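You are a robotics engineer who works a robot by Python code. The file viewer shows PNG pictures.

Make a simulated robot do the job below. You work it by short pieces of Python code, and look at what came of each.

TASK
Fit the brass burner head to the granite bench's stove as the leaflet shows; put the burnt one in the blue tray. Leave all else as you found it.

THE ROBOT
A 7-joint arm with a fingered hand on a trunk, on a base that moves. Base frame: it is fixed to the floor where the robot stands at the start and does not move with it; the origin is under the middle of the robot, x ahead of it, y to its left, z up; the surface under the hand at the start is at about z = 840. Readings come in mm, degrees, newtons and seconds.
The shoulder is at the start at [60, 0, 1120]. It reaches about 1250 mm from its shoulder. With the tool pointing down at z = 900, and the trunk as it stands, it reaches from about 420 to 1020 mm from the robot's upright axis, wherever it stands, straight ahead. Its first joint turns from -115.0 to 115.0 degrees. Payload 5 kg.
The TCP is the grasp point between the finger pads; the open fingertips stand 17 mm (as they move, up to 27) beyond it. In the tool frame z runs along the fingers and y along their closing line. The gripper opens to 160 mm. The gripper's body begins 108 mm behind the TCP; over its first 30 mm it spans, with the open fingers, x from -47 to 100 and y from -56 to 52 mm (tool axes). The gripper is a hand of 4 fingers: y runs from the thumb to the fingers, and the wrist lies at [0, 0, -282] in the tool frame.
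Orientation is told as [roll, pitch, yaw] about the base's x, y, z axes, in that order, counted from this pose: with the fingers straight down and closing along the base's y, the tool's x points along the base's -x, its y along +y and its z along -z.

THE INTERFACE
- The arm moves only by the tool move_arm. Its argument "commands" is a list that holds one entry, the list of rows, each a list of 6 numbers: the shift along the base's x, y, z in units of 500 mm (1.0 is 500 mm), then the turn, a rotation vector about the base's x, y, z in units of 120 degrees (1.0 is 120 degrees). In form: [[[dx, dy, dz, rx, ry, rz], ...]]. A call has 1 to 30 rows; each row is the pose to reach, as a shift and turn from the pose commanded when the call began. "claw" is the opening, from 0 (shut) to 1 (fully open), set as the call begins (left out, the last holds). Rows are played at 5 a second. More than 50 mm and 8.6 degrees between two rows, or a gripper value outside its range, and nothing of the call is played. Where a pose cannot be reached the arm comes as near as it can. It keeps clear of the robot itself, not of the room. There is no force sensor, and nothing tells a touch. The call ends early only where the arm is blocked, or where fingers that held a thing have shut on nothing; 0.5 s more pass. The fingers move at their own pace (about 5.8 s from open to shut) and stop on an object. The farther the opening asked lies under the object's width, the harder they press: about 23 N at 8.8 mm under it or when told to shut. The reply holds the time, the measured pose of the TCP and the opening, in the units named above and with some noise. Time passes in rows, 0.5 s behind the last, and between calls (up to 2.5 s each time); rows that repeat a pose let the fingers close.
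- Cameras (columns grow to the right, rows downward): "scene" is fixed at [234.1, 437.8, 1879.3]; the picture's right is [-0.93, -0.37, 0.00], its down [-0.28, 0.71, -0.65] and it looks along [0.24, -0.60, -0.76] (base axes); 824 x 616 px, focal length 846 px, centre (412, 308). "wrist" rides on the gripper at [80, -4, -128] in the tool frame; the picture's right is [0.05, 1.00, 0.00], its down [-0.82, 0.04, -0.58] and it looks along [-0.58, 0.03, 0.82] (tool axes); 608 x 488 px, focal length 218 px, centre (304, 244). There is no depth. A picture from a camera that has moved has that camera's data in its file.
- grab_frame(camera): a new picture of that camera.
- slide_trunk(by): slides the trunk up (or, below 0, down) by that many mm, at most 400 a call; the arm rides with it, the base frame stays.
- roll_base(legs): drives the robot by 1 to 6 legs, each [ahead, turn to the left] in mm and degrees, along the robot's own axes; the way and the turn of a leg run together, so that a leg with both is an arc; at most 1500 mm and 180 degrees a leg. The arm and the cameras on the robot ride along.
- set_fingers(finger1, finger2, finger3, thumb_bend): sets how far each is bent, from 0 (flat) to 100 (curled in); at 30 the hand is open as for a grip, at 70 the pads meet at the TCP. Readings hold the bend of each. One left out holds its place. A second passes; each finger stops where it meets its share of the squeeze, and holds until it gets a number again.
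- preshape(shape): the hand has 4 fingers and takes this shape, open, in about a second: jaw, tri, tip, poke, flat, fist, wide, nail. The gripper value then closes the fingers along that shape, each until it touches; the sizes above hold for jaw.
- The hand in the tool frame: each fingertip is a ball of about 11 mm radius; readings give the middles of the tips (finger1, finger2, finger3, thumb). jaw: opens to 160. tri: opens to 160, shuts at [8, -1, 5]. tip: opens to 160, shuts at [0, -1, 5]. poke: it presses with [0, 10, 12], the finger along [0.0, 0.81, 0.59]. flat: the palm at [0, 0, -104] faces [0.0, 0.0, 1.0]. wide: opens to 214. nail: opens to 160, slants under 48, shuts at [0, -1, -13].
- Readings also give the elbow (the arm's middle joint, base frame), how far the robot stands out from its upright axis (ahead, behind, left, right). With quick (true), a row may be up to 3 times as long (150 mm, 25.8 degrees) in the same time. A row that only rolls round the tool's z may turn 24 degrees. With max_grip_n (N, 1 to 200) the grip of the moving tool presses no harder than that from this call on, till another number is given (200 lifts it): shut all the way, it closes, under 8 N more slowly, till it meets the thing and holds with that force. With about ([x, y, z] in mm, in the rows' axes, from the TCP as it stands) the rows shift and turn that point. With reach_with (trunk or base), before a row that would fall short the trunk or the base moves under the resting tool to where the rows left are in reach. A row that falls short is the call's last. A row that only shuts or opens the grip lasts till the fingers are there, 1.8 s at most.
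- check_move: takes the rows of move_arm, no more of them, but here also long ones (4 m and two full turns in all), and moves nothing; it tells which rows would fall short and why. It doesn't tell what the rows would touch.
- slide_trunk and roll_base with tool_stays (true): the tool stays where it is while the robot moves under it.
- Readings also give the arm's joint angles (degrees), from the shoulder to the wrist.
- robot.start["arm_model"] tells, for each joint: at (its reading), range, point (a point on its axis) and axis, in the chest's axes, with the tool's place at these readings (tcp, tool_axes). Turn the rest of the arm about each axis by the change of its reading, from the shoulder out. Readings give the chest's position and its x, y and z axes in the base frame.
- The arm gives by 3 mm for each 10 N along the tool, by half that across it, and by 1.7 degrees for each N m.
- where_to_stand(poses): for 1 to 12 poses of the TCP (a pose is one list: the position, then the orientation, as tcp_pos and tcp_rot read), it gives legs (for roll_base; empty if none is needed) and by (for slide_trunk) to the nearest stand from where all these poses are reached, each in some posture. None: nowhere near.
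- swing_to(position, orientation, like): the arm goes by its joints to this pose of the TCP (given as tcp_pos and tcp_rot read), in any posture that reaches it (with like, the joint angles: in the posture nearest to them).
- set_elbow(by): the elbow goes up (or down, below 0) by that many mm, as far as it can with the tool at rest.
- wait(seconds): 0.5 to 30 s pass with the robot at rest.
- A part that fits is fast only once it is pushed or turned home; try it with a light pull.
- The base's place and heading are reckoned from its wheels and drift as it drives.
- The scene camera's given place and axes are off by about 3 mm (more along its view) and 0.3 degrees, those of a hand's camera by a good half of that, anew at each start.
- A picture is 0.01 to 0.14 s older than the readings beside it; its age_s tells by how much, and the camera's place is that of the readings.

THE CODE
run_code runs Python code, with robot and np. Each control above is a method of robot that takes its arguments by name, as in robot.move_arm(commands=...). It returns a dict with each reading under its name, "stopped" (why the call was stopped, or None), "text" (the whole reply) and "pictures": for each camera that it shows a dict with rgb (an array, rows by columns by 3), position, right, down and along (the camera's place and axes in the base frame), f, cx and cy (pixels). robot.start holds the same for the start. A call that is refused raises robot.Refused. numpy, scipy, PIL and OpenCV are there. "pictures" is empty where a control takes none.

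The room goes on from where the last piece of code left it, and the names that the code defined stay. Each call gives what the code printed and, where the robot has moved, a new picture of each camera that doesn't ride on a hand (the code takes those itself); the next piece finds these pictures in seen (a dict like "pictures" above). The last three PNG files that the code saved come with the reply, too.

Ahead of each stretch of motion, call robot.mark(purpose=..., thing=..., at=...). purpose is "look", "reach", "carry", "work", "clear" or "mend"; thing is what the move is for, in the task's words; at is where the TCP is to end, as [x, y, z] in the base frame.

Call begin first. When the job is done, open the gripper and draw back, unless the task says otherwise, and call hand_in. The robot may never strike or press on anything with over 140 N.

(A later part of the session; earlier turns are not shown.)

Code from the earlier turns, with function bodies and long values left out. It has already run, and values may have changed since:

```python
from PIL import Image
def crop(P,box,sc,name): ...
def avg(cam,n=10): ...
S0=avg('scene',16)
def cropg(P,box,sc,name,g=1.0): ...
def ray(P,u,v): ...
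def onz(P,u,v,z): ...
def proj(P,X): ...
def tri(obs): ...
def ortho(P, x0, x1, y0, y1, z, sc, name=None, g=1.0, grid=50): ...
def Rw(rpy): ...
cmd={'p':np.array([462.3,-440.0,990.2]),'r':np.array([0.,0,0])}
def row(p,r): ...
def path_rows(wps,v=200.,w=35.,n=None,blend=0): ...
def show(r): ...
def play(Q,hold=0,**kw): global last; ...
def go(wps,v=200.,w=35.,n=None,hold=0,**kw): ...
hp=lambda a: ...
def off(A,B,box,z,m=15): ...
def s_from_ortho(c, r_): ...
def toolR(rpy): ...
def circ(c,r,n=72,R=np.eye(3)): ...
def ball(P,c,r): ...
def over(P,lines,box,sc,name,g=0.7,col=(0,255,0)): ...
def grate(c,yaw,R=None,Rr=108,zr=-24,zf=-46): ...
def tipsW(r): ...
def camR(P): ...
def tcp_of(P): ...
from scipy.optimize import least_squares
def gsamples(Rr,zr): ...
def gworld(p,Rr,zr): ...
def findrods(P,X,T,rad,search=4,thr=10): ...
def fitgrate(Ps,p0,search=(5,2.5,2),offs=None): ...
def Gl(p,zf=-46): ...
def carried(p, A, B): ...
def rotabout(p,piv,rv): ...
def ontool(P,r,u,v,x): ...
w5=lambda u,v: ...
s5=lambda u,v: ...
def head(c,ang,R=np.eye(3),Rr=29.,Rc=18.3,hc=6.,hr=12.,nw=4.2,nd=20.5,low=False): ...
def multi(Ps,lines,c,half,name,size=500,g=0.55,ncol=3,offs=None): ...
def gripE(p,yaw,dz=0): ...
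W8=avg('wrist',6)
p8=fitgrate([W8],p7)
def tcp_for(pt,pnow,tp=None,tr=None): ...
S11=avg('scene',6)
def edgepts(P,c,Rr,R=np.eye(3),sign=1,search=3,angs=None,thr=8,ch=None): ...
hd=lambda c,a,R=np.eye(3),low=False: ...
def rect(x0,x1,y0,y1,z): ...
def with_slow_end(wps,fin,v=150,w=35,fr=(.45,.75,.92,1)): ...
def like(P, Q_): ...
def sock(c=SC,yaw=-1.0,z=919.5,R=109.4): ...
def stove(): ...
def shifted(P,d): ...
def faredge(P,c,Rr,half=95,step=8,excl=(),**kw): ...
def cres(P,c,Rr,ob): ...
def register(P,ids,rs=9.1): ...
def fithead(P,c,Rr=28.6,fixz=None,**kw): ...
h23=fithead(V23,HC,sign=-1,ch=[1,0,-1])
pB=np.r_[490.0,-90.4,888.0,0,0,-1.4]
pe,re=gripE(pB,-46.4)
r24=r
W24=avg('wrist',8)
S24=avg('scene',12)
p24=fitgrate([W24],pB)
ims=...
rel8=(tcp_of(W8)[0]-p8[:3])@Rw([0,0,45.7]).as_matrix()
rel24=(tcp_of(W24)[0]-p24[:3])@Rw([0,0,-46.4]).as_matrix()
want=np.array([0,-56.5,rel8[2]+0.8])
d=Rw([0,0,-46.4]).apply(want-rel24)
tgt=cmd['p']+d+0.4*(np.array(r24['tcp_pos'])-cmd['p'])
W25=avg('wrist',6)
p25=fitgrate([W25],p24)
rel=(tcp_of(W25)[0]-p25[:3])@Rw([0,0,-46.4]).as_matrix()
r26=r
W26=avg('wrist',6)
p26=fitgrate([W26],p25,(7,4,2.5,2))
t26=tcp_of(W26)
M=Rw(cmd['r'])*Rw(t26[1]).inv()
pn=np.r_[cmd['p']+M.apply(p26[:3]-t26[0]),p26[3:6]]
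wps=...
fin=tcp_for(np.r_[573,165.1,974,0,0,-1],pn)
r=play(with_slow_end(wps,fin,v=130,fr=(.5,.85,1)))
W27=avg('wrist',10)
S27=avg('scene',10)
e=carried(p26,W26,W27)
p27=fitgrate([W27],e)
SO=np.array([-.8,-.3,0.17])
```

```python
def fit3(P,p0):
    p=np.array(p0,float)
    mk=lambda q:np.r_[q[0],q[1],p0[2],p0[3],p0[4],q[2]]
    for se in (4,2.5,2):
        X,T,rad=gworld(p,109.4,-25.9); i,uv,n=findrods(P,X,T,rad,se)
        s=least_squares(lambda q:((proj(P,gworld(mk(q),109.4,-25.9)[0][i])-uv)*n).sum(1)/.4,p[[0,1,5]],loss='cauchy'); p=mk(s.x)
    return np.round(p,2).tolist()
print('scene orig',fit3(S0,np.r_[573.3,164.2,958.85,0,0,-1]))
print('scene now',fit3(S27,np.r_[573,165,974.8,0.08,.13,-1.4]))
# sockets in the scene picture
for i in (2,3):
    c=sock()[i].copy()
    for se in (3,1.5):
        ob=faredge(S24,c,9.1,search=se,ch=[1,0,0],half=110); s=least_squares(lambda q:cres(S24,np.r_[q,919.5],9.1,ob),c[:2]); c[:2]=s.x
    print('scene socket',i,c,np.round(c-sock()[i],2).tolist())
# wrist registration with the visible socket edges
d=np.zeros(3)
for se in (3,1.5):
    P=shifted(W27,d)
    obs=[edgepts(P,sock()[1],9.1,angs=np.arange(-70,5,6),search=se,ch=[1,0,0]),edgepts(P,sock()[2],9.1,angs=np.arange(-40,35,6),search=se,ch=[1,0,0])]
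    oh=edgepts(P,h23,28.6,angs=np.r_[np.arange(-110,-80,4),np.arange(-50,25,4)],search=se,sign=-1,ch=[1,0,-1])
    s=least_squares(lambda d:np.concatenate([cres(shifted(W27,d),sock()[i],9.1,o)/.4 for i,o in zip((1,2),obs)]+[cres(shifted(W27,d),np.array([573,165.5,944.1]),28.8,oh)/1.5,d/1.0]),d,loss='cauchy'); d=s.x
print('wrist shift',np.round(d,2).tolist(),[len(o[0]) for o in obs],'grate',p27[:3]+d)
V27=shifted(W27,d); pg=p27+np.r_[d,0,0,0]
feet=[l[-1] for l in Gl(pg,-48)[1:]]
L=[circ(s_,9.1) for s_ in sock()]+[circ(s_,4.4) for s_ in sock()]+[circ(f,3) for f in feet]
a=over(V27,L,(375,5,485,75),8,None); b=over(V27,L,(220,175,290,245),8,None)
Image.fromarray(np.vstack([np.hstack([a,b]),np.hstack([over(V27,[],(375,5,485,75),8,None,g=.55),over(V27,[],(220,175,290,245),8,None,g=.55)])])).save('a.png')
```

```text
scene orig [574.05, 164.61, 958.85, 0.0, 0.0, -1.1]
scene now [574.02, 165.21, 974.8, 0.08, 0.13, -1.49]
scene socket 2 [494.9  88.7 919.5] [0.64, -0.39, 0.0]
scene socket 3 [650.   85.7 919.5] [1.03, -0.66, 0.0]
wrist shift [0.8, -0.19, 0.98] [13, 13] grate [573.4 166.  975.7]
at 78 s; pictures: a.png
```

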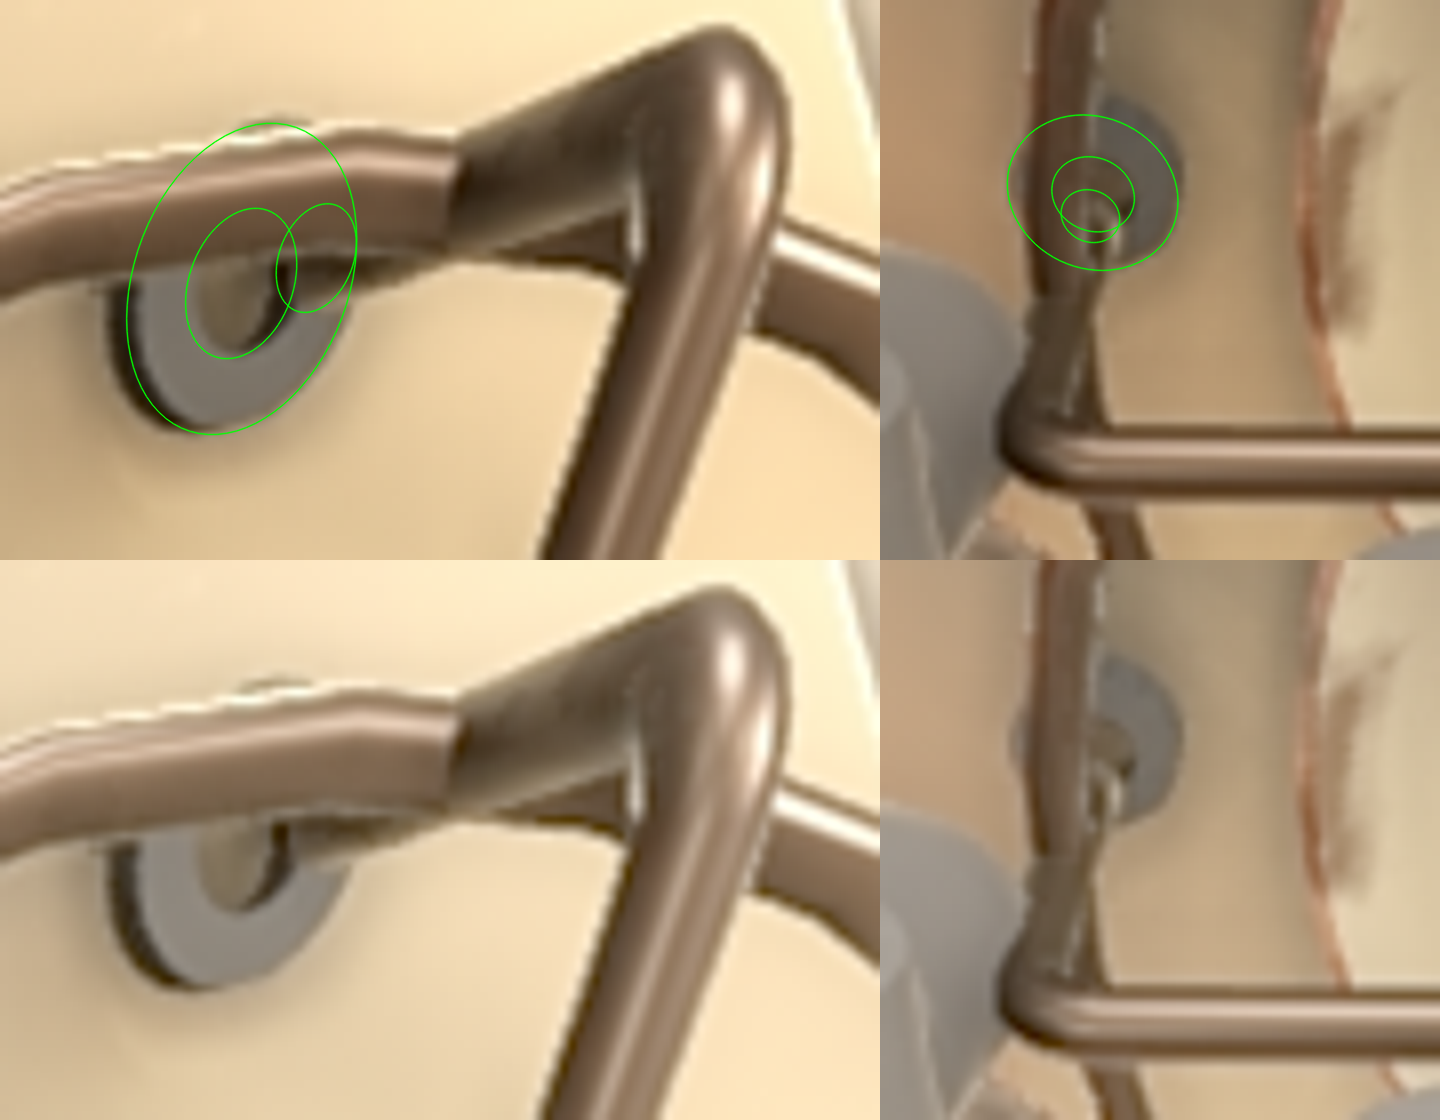

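```python
pnow=np.r_[573.2,165.85,975.3,0.08,0.13,-1.42]
Q=np.array([np.r_[tcp_for(np.r_[572.8,165.1,z,0,0,-1],pnow)] for z in (973,970,967.5,965,962.5,960,958.2)])
r=play(Q); r28=r
W28=avg('wrist',10); S28=avg('scene',10)
e=carried(p27,W27,W28); print(e)
p28=fitgrate([W28],e); print('scene',fit3(S28,np.r_[573.3,164.2,958.85,0,0,-1]))
over(W28,[],(160,0,608,340),3.3,'a.png')
over(S28,Gl(np.r_[574.05,164.61,958.85,0,0,-1.1],-47),(110,470,350,616),6,'b.png')
```

```text
{'stopped': None, 'time_s': 80.1, 'tcp_pos': [528.3, 119.8, 955.7], 'tcp_rot': [5.3, -0.3, -45.6], 'grip_width': 122.6, 'bend': [37.0, 100.0, 37.0, 48.0], 'fingertips': [[29.5, 75.4, 6.6], [0.0, -24.8, -53.3], [-30.0, 76.6, 7.4], [-0.3, -58.1, 6.1]], 'joint angles': [27.6, 19.5, 45.7, 131.7, -22.8, 31.5, -9.3]}
[573.7 164.5 959.9   0.1  -0.5  -0.9]
fit [573.89, 164.65, 959.9, 0.1, -0.05, -0.86] [94] 0.2
scene [575.24, 163.58, 958.85, 0.0, 0.0, -1.1]
at 80 s; pictures: scene, a.png, b.png
```

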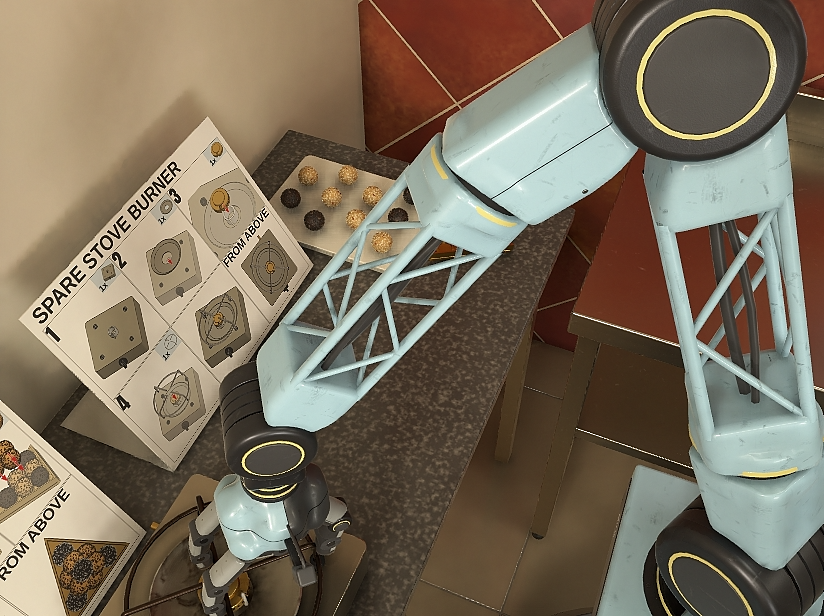

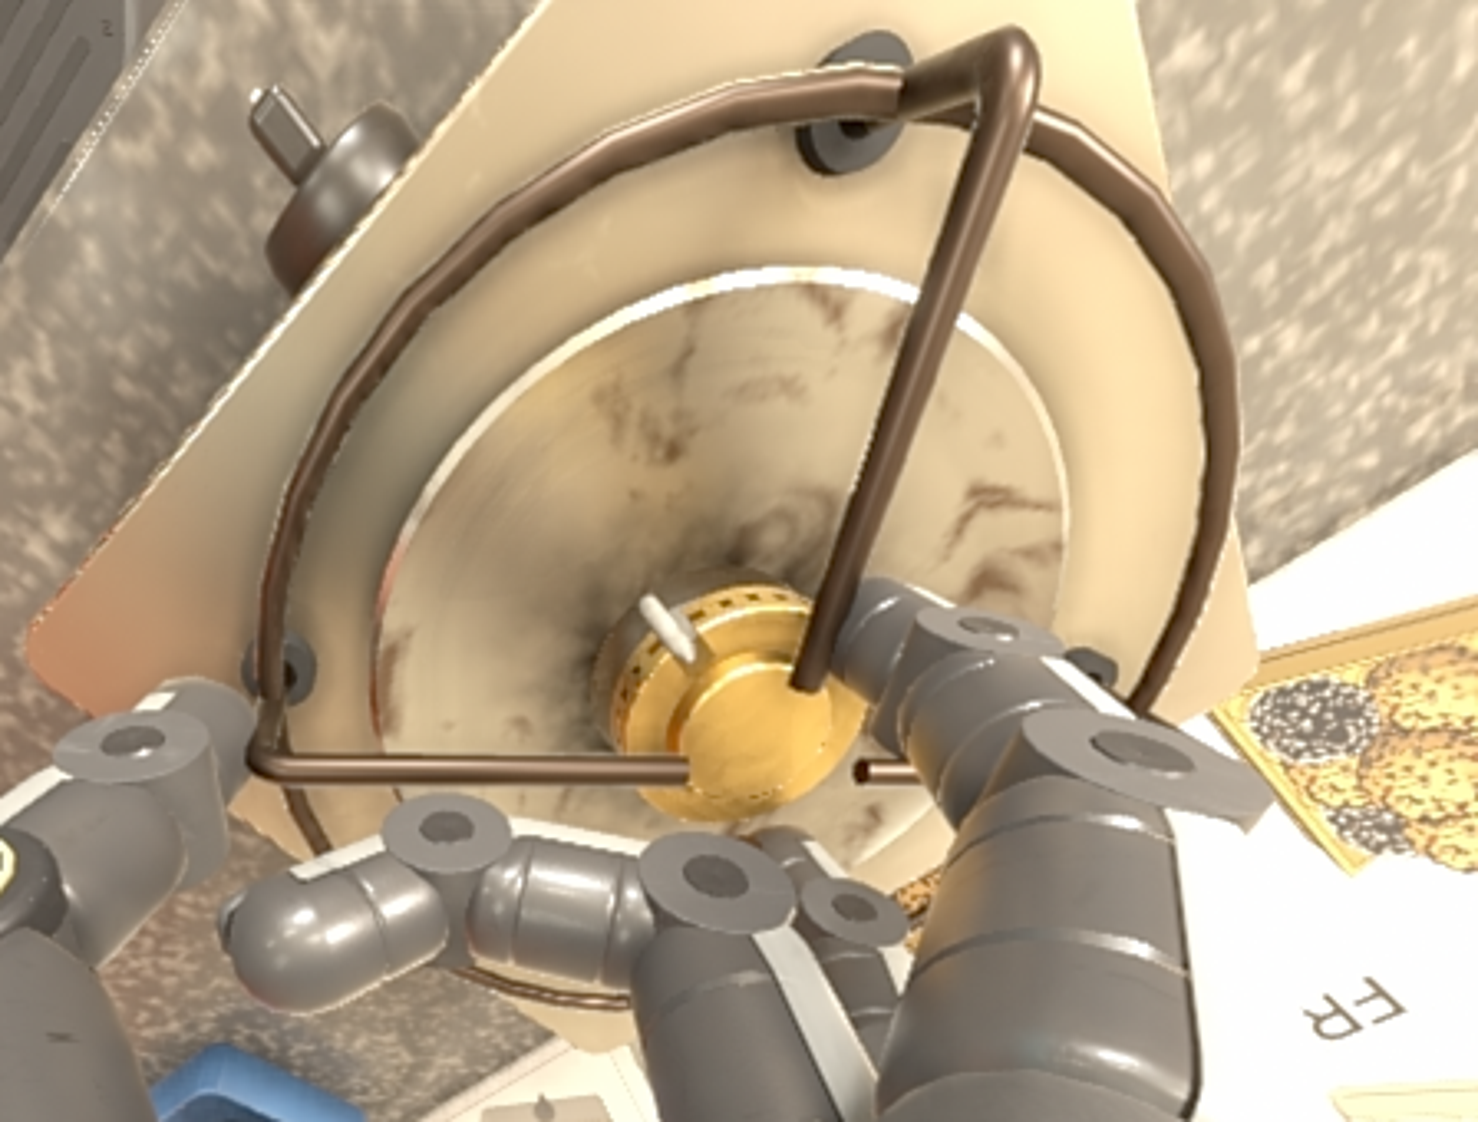

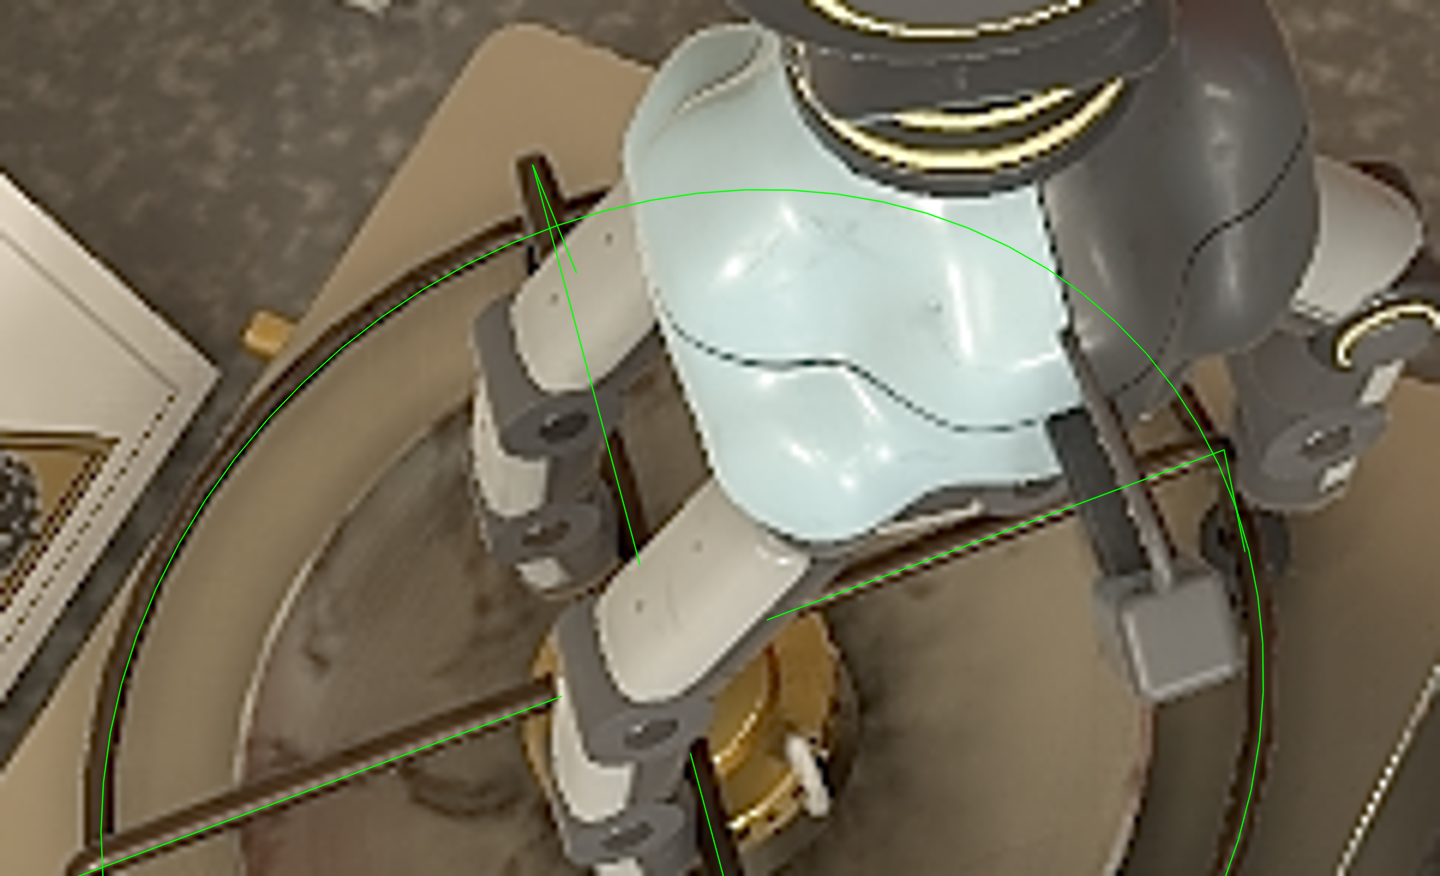

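```python
robot.mark(purpose='clear',thing='pan support',at=[500,-40,1060])
r=robot.set_fingers(finger1=32,finger3=32,thumb_bend=34); show(r); r29=r
W29=avg('wrist',8); S29=avg('scene',8)
p29=fitgrate([W29],p28); print('scene',fit3(S29,np.r_[573.3,164.2,958.85,0,0,-1]))
print((tipsW(r29)-p29[:3])@Rw([0,0,-46]).as_matrix())
over(W29,[],(100,0,608,340),3,'a.png')
```

```text
{'stopped': None, 'time_s': 81.3, 'tcp_pos': [527.7, 118.9, 952.8], 'tcp_rot': [5.4, 0.0, -45.5], 'grip_width': 153.6, 'bend': [31.0, 100.0, 31.0, 37.0], 'fingertips': [[30.2, 87.9, 7.5], [0.0, -24.8, -53.3], [-30.2, 89.5, 5.8], [0.3, -77.5, 5.5]], 'joint angles': [27.9, 19.8, 46.0, 131.7, -22.4, 31.4, -9.8]}
fit [575.58, 164.52, 958.14, -0.23, 0.37, -0.72] [94] 0.19
scene [574.78, 164.16, 958.85, 0.0, 0.0, -0.85]
[[ -31.4   21.8   -4.5]
 [  -0.2  -95.8   45.4]
 [  29.    23.8   -2.7]
 [  -0.1 -142.8  -18.1]]
at 81 s; pictures: scene, a.png
```

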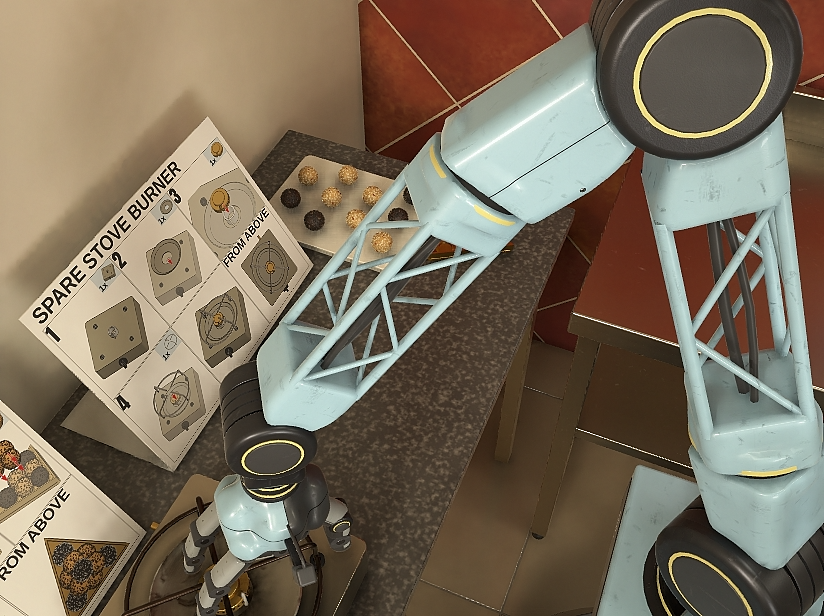

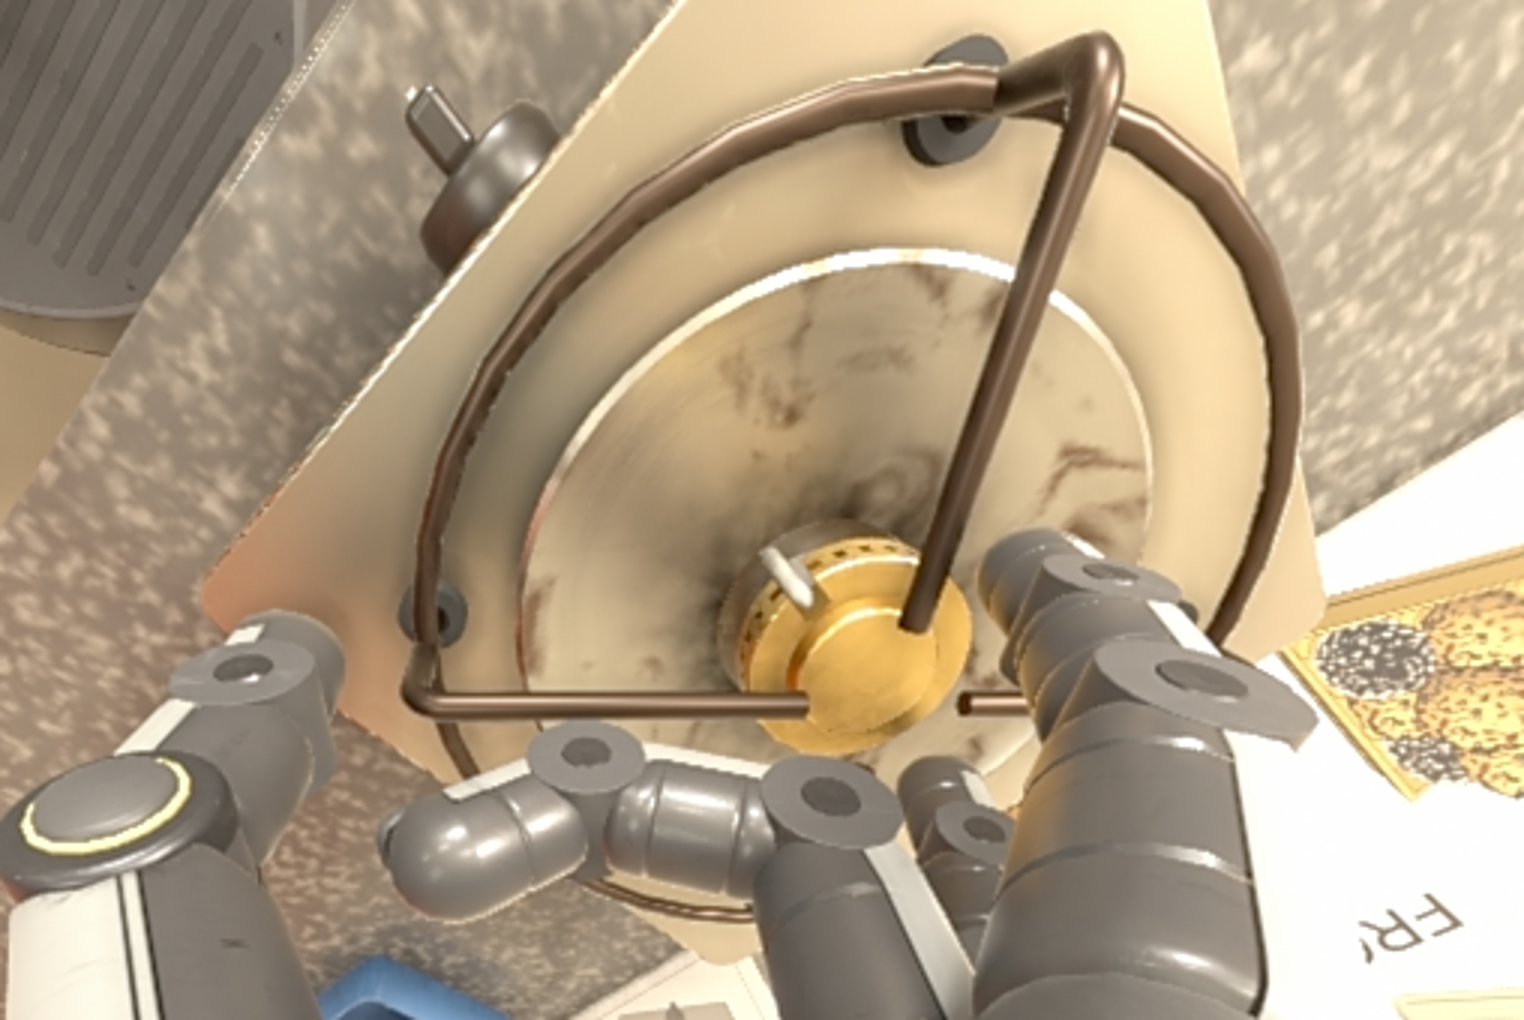

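```python
r=go([(cmd['p']+[1,1,55],cmd['r'])],n=4)
W30=avg('wrist',6)
r=go([([522,85,1045],[3,0,-45.5]),([500,-40,1060],[0,0,-45.5])],v=150,claw=1.0); r31=r
W31=avg('wrist',8); S31=avg('scene',12)
print('scene',fit3(S31,np.r_[573.3,164.2,958.85,0,0,-1])); fitgrate([W30,shifted(S31,SO)],np.r_[573.3,164.2,958.85,0,0,-1])
Image.fromarray(np.hstack([np.array(cropg(P,(100,465,380,616),2.9,None,.7)) for P in (S0,S31)])).save('a.png')
Image.fromarray(np.hstack([np.array(cropg(W30,(190,0,520,320),2.4,None,.9)),np.array(cropg(W31,(278,0,608,320),2.4,None,.9))])).save('b.png')
a=S0['fl'];b=S31['fl']; k=np.median(a[200:450,20:300])/np.median(b[200:450,20:300])
Image.fromarray(np.clip(abs(a-b*k)*3,0,255).astype(np.uint8)).resize((1236,924)).save('c.png')
```

```text
{'stopped': None, 'time_s': 83.4, 'tcp_pos': [528.7, 118.3, 1009.5], 'tcp_rot': [5.4, 0.0, -45.5], 'grip_width': 156.9, 'bend': [32.0, 100.0, 32.0, 32.0], 'fingertips': [[30.5, 86.8, 7.1], [0.0, -24.8, -53.3], [-30.0, 87.0, 6.4], [0.0, -82.2, 3.9]], 'joint angles': [35.3, 14.6, 53.3, 129.2, -14.9, 38.0, -16.4]}
{'stopped': None, 'time_s': 85.5, 'tcp_pos': [501.3, -39.0, 1059.8], 'tcp_rot': [0.2, 0.0, -45.5], 'grip_width': 159.9, 'bend': [30.0, 30.0, 30.0, 29.0], 'fingertips': [[30.1, 90.3, 7.0], [-0.1, 89.9, 7.4], [-29.9, 91.4, 6.2], [0.4, -92.0, 5.7]], 'joint angles': [52.8, 4.6, 49.4, 128.8, -4.4, 48.1, -45.1]}
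scene [574.82, 164.28, 958.85, 0.0, 0.0, -0.86]
fit [574.4, 164.68, 959.56, -0.2, 0.32, -1.12] [103, 99] 0.22
at 85 s; pictures: scene, a.png, b.png, c.png
```

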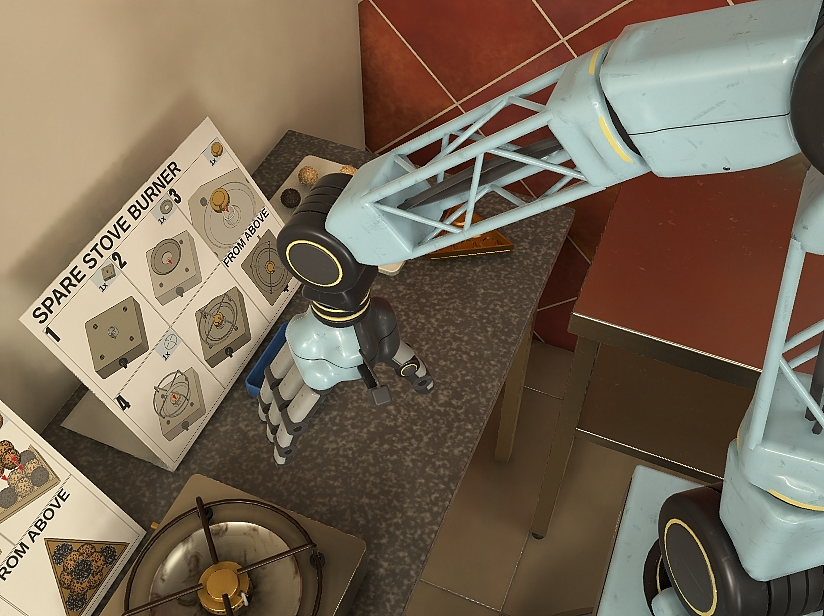

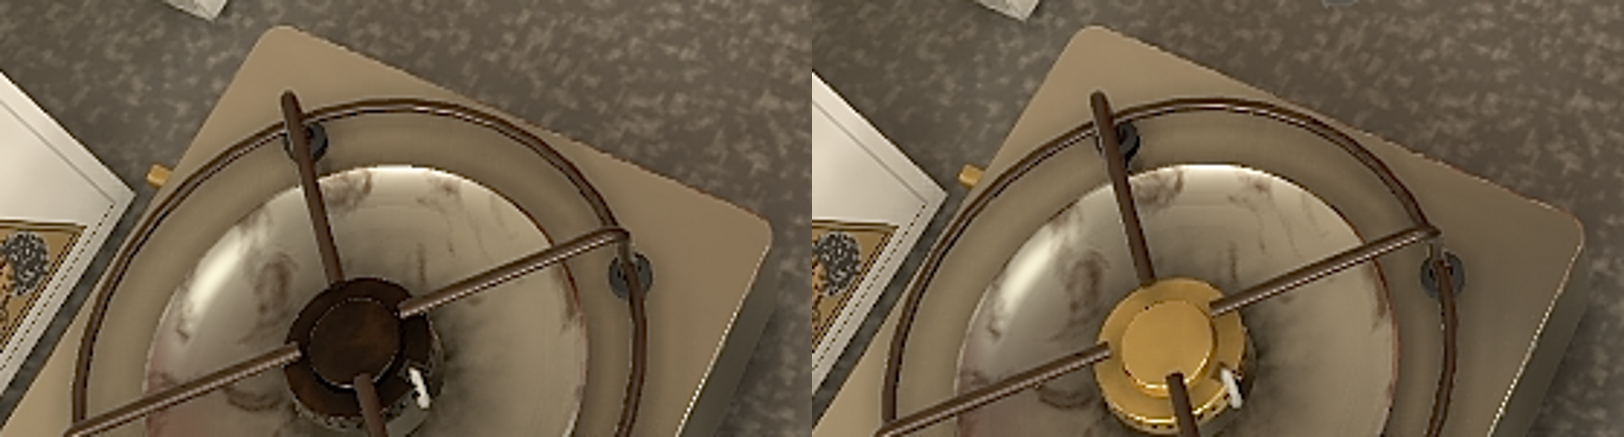

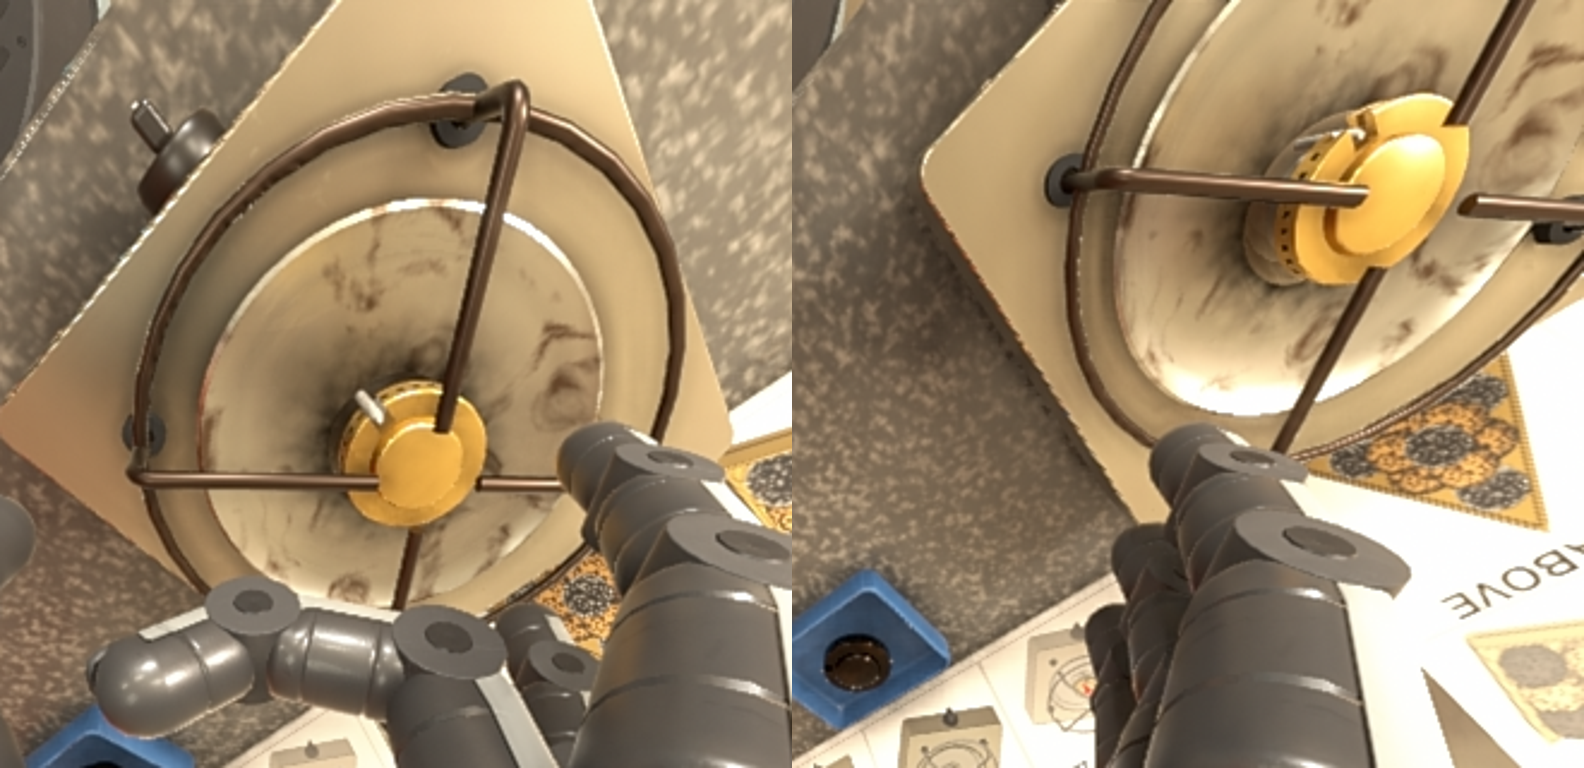

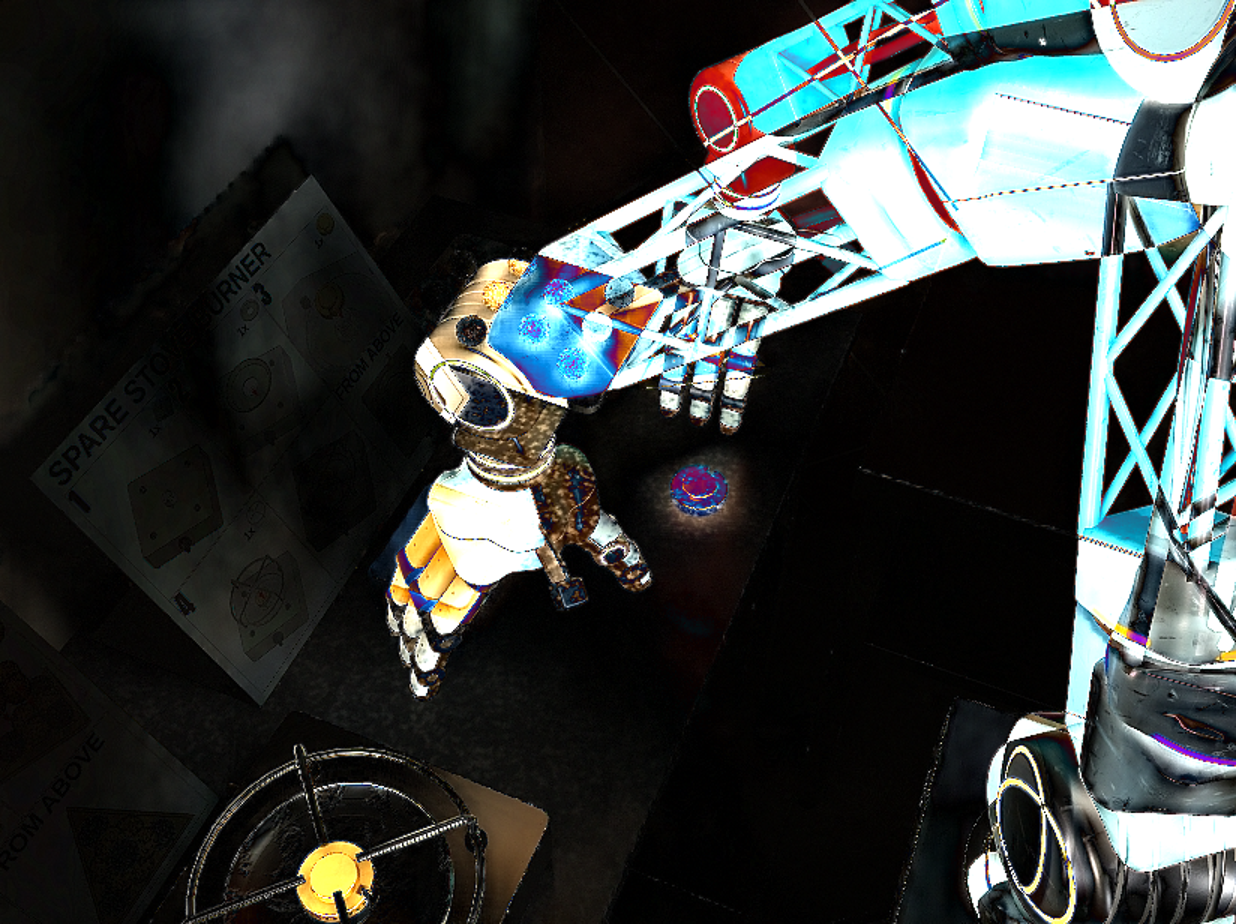

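Request:
hand_in()

```text
Handed in.
```

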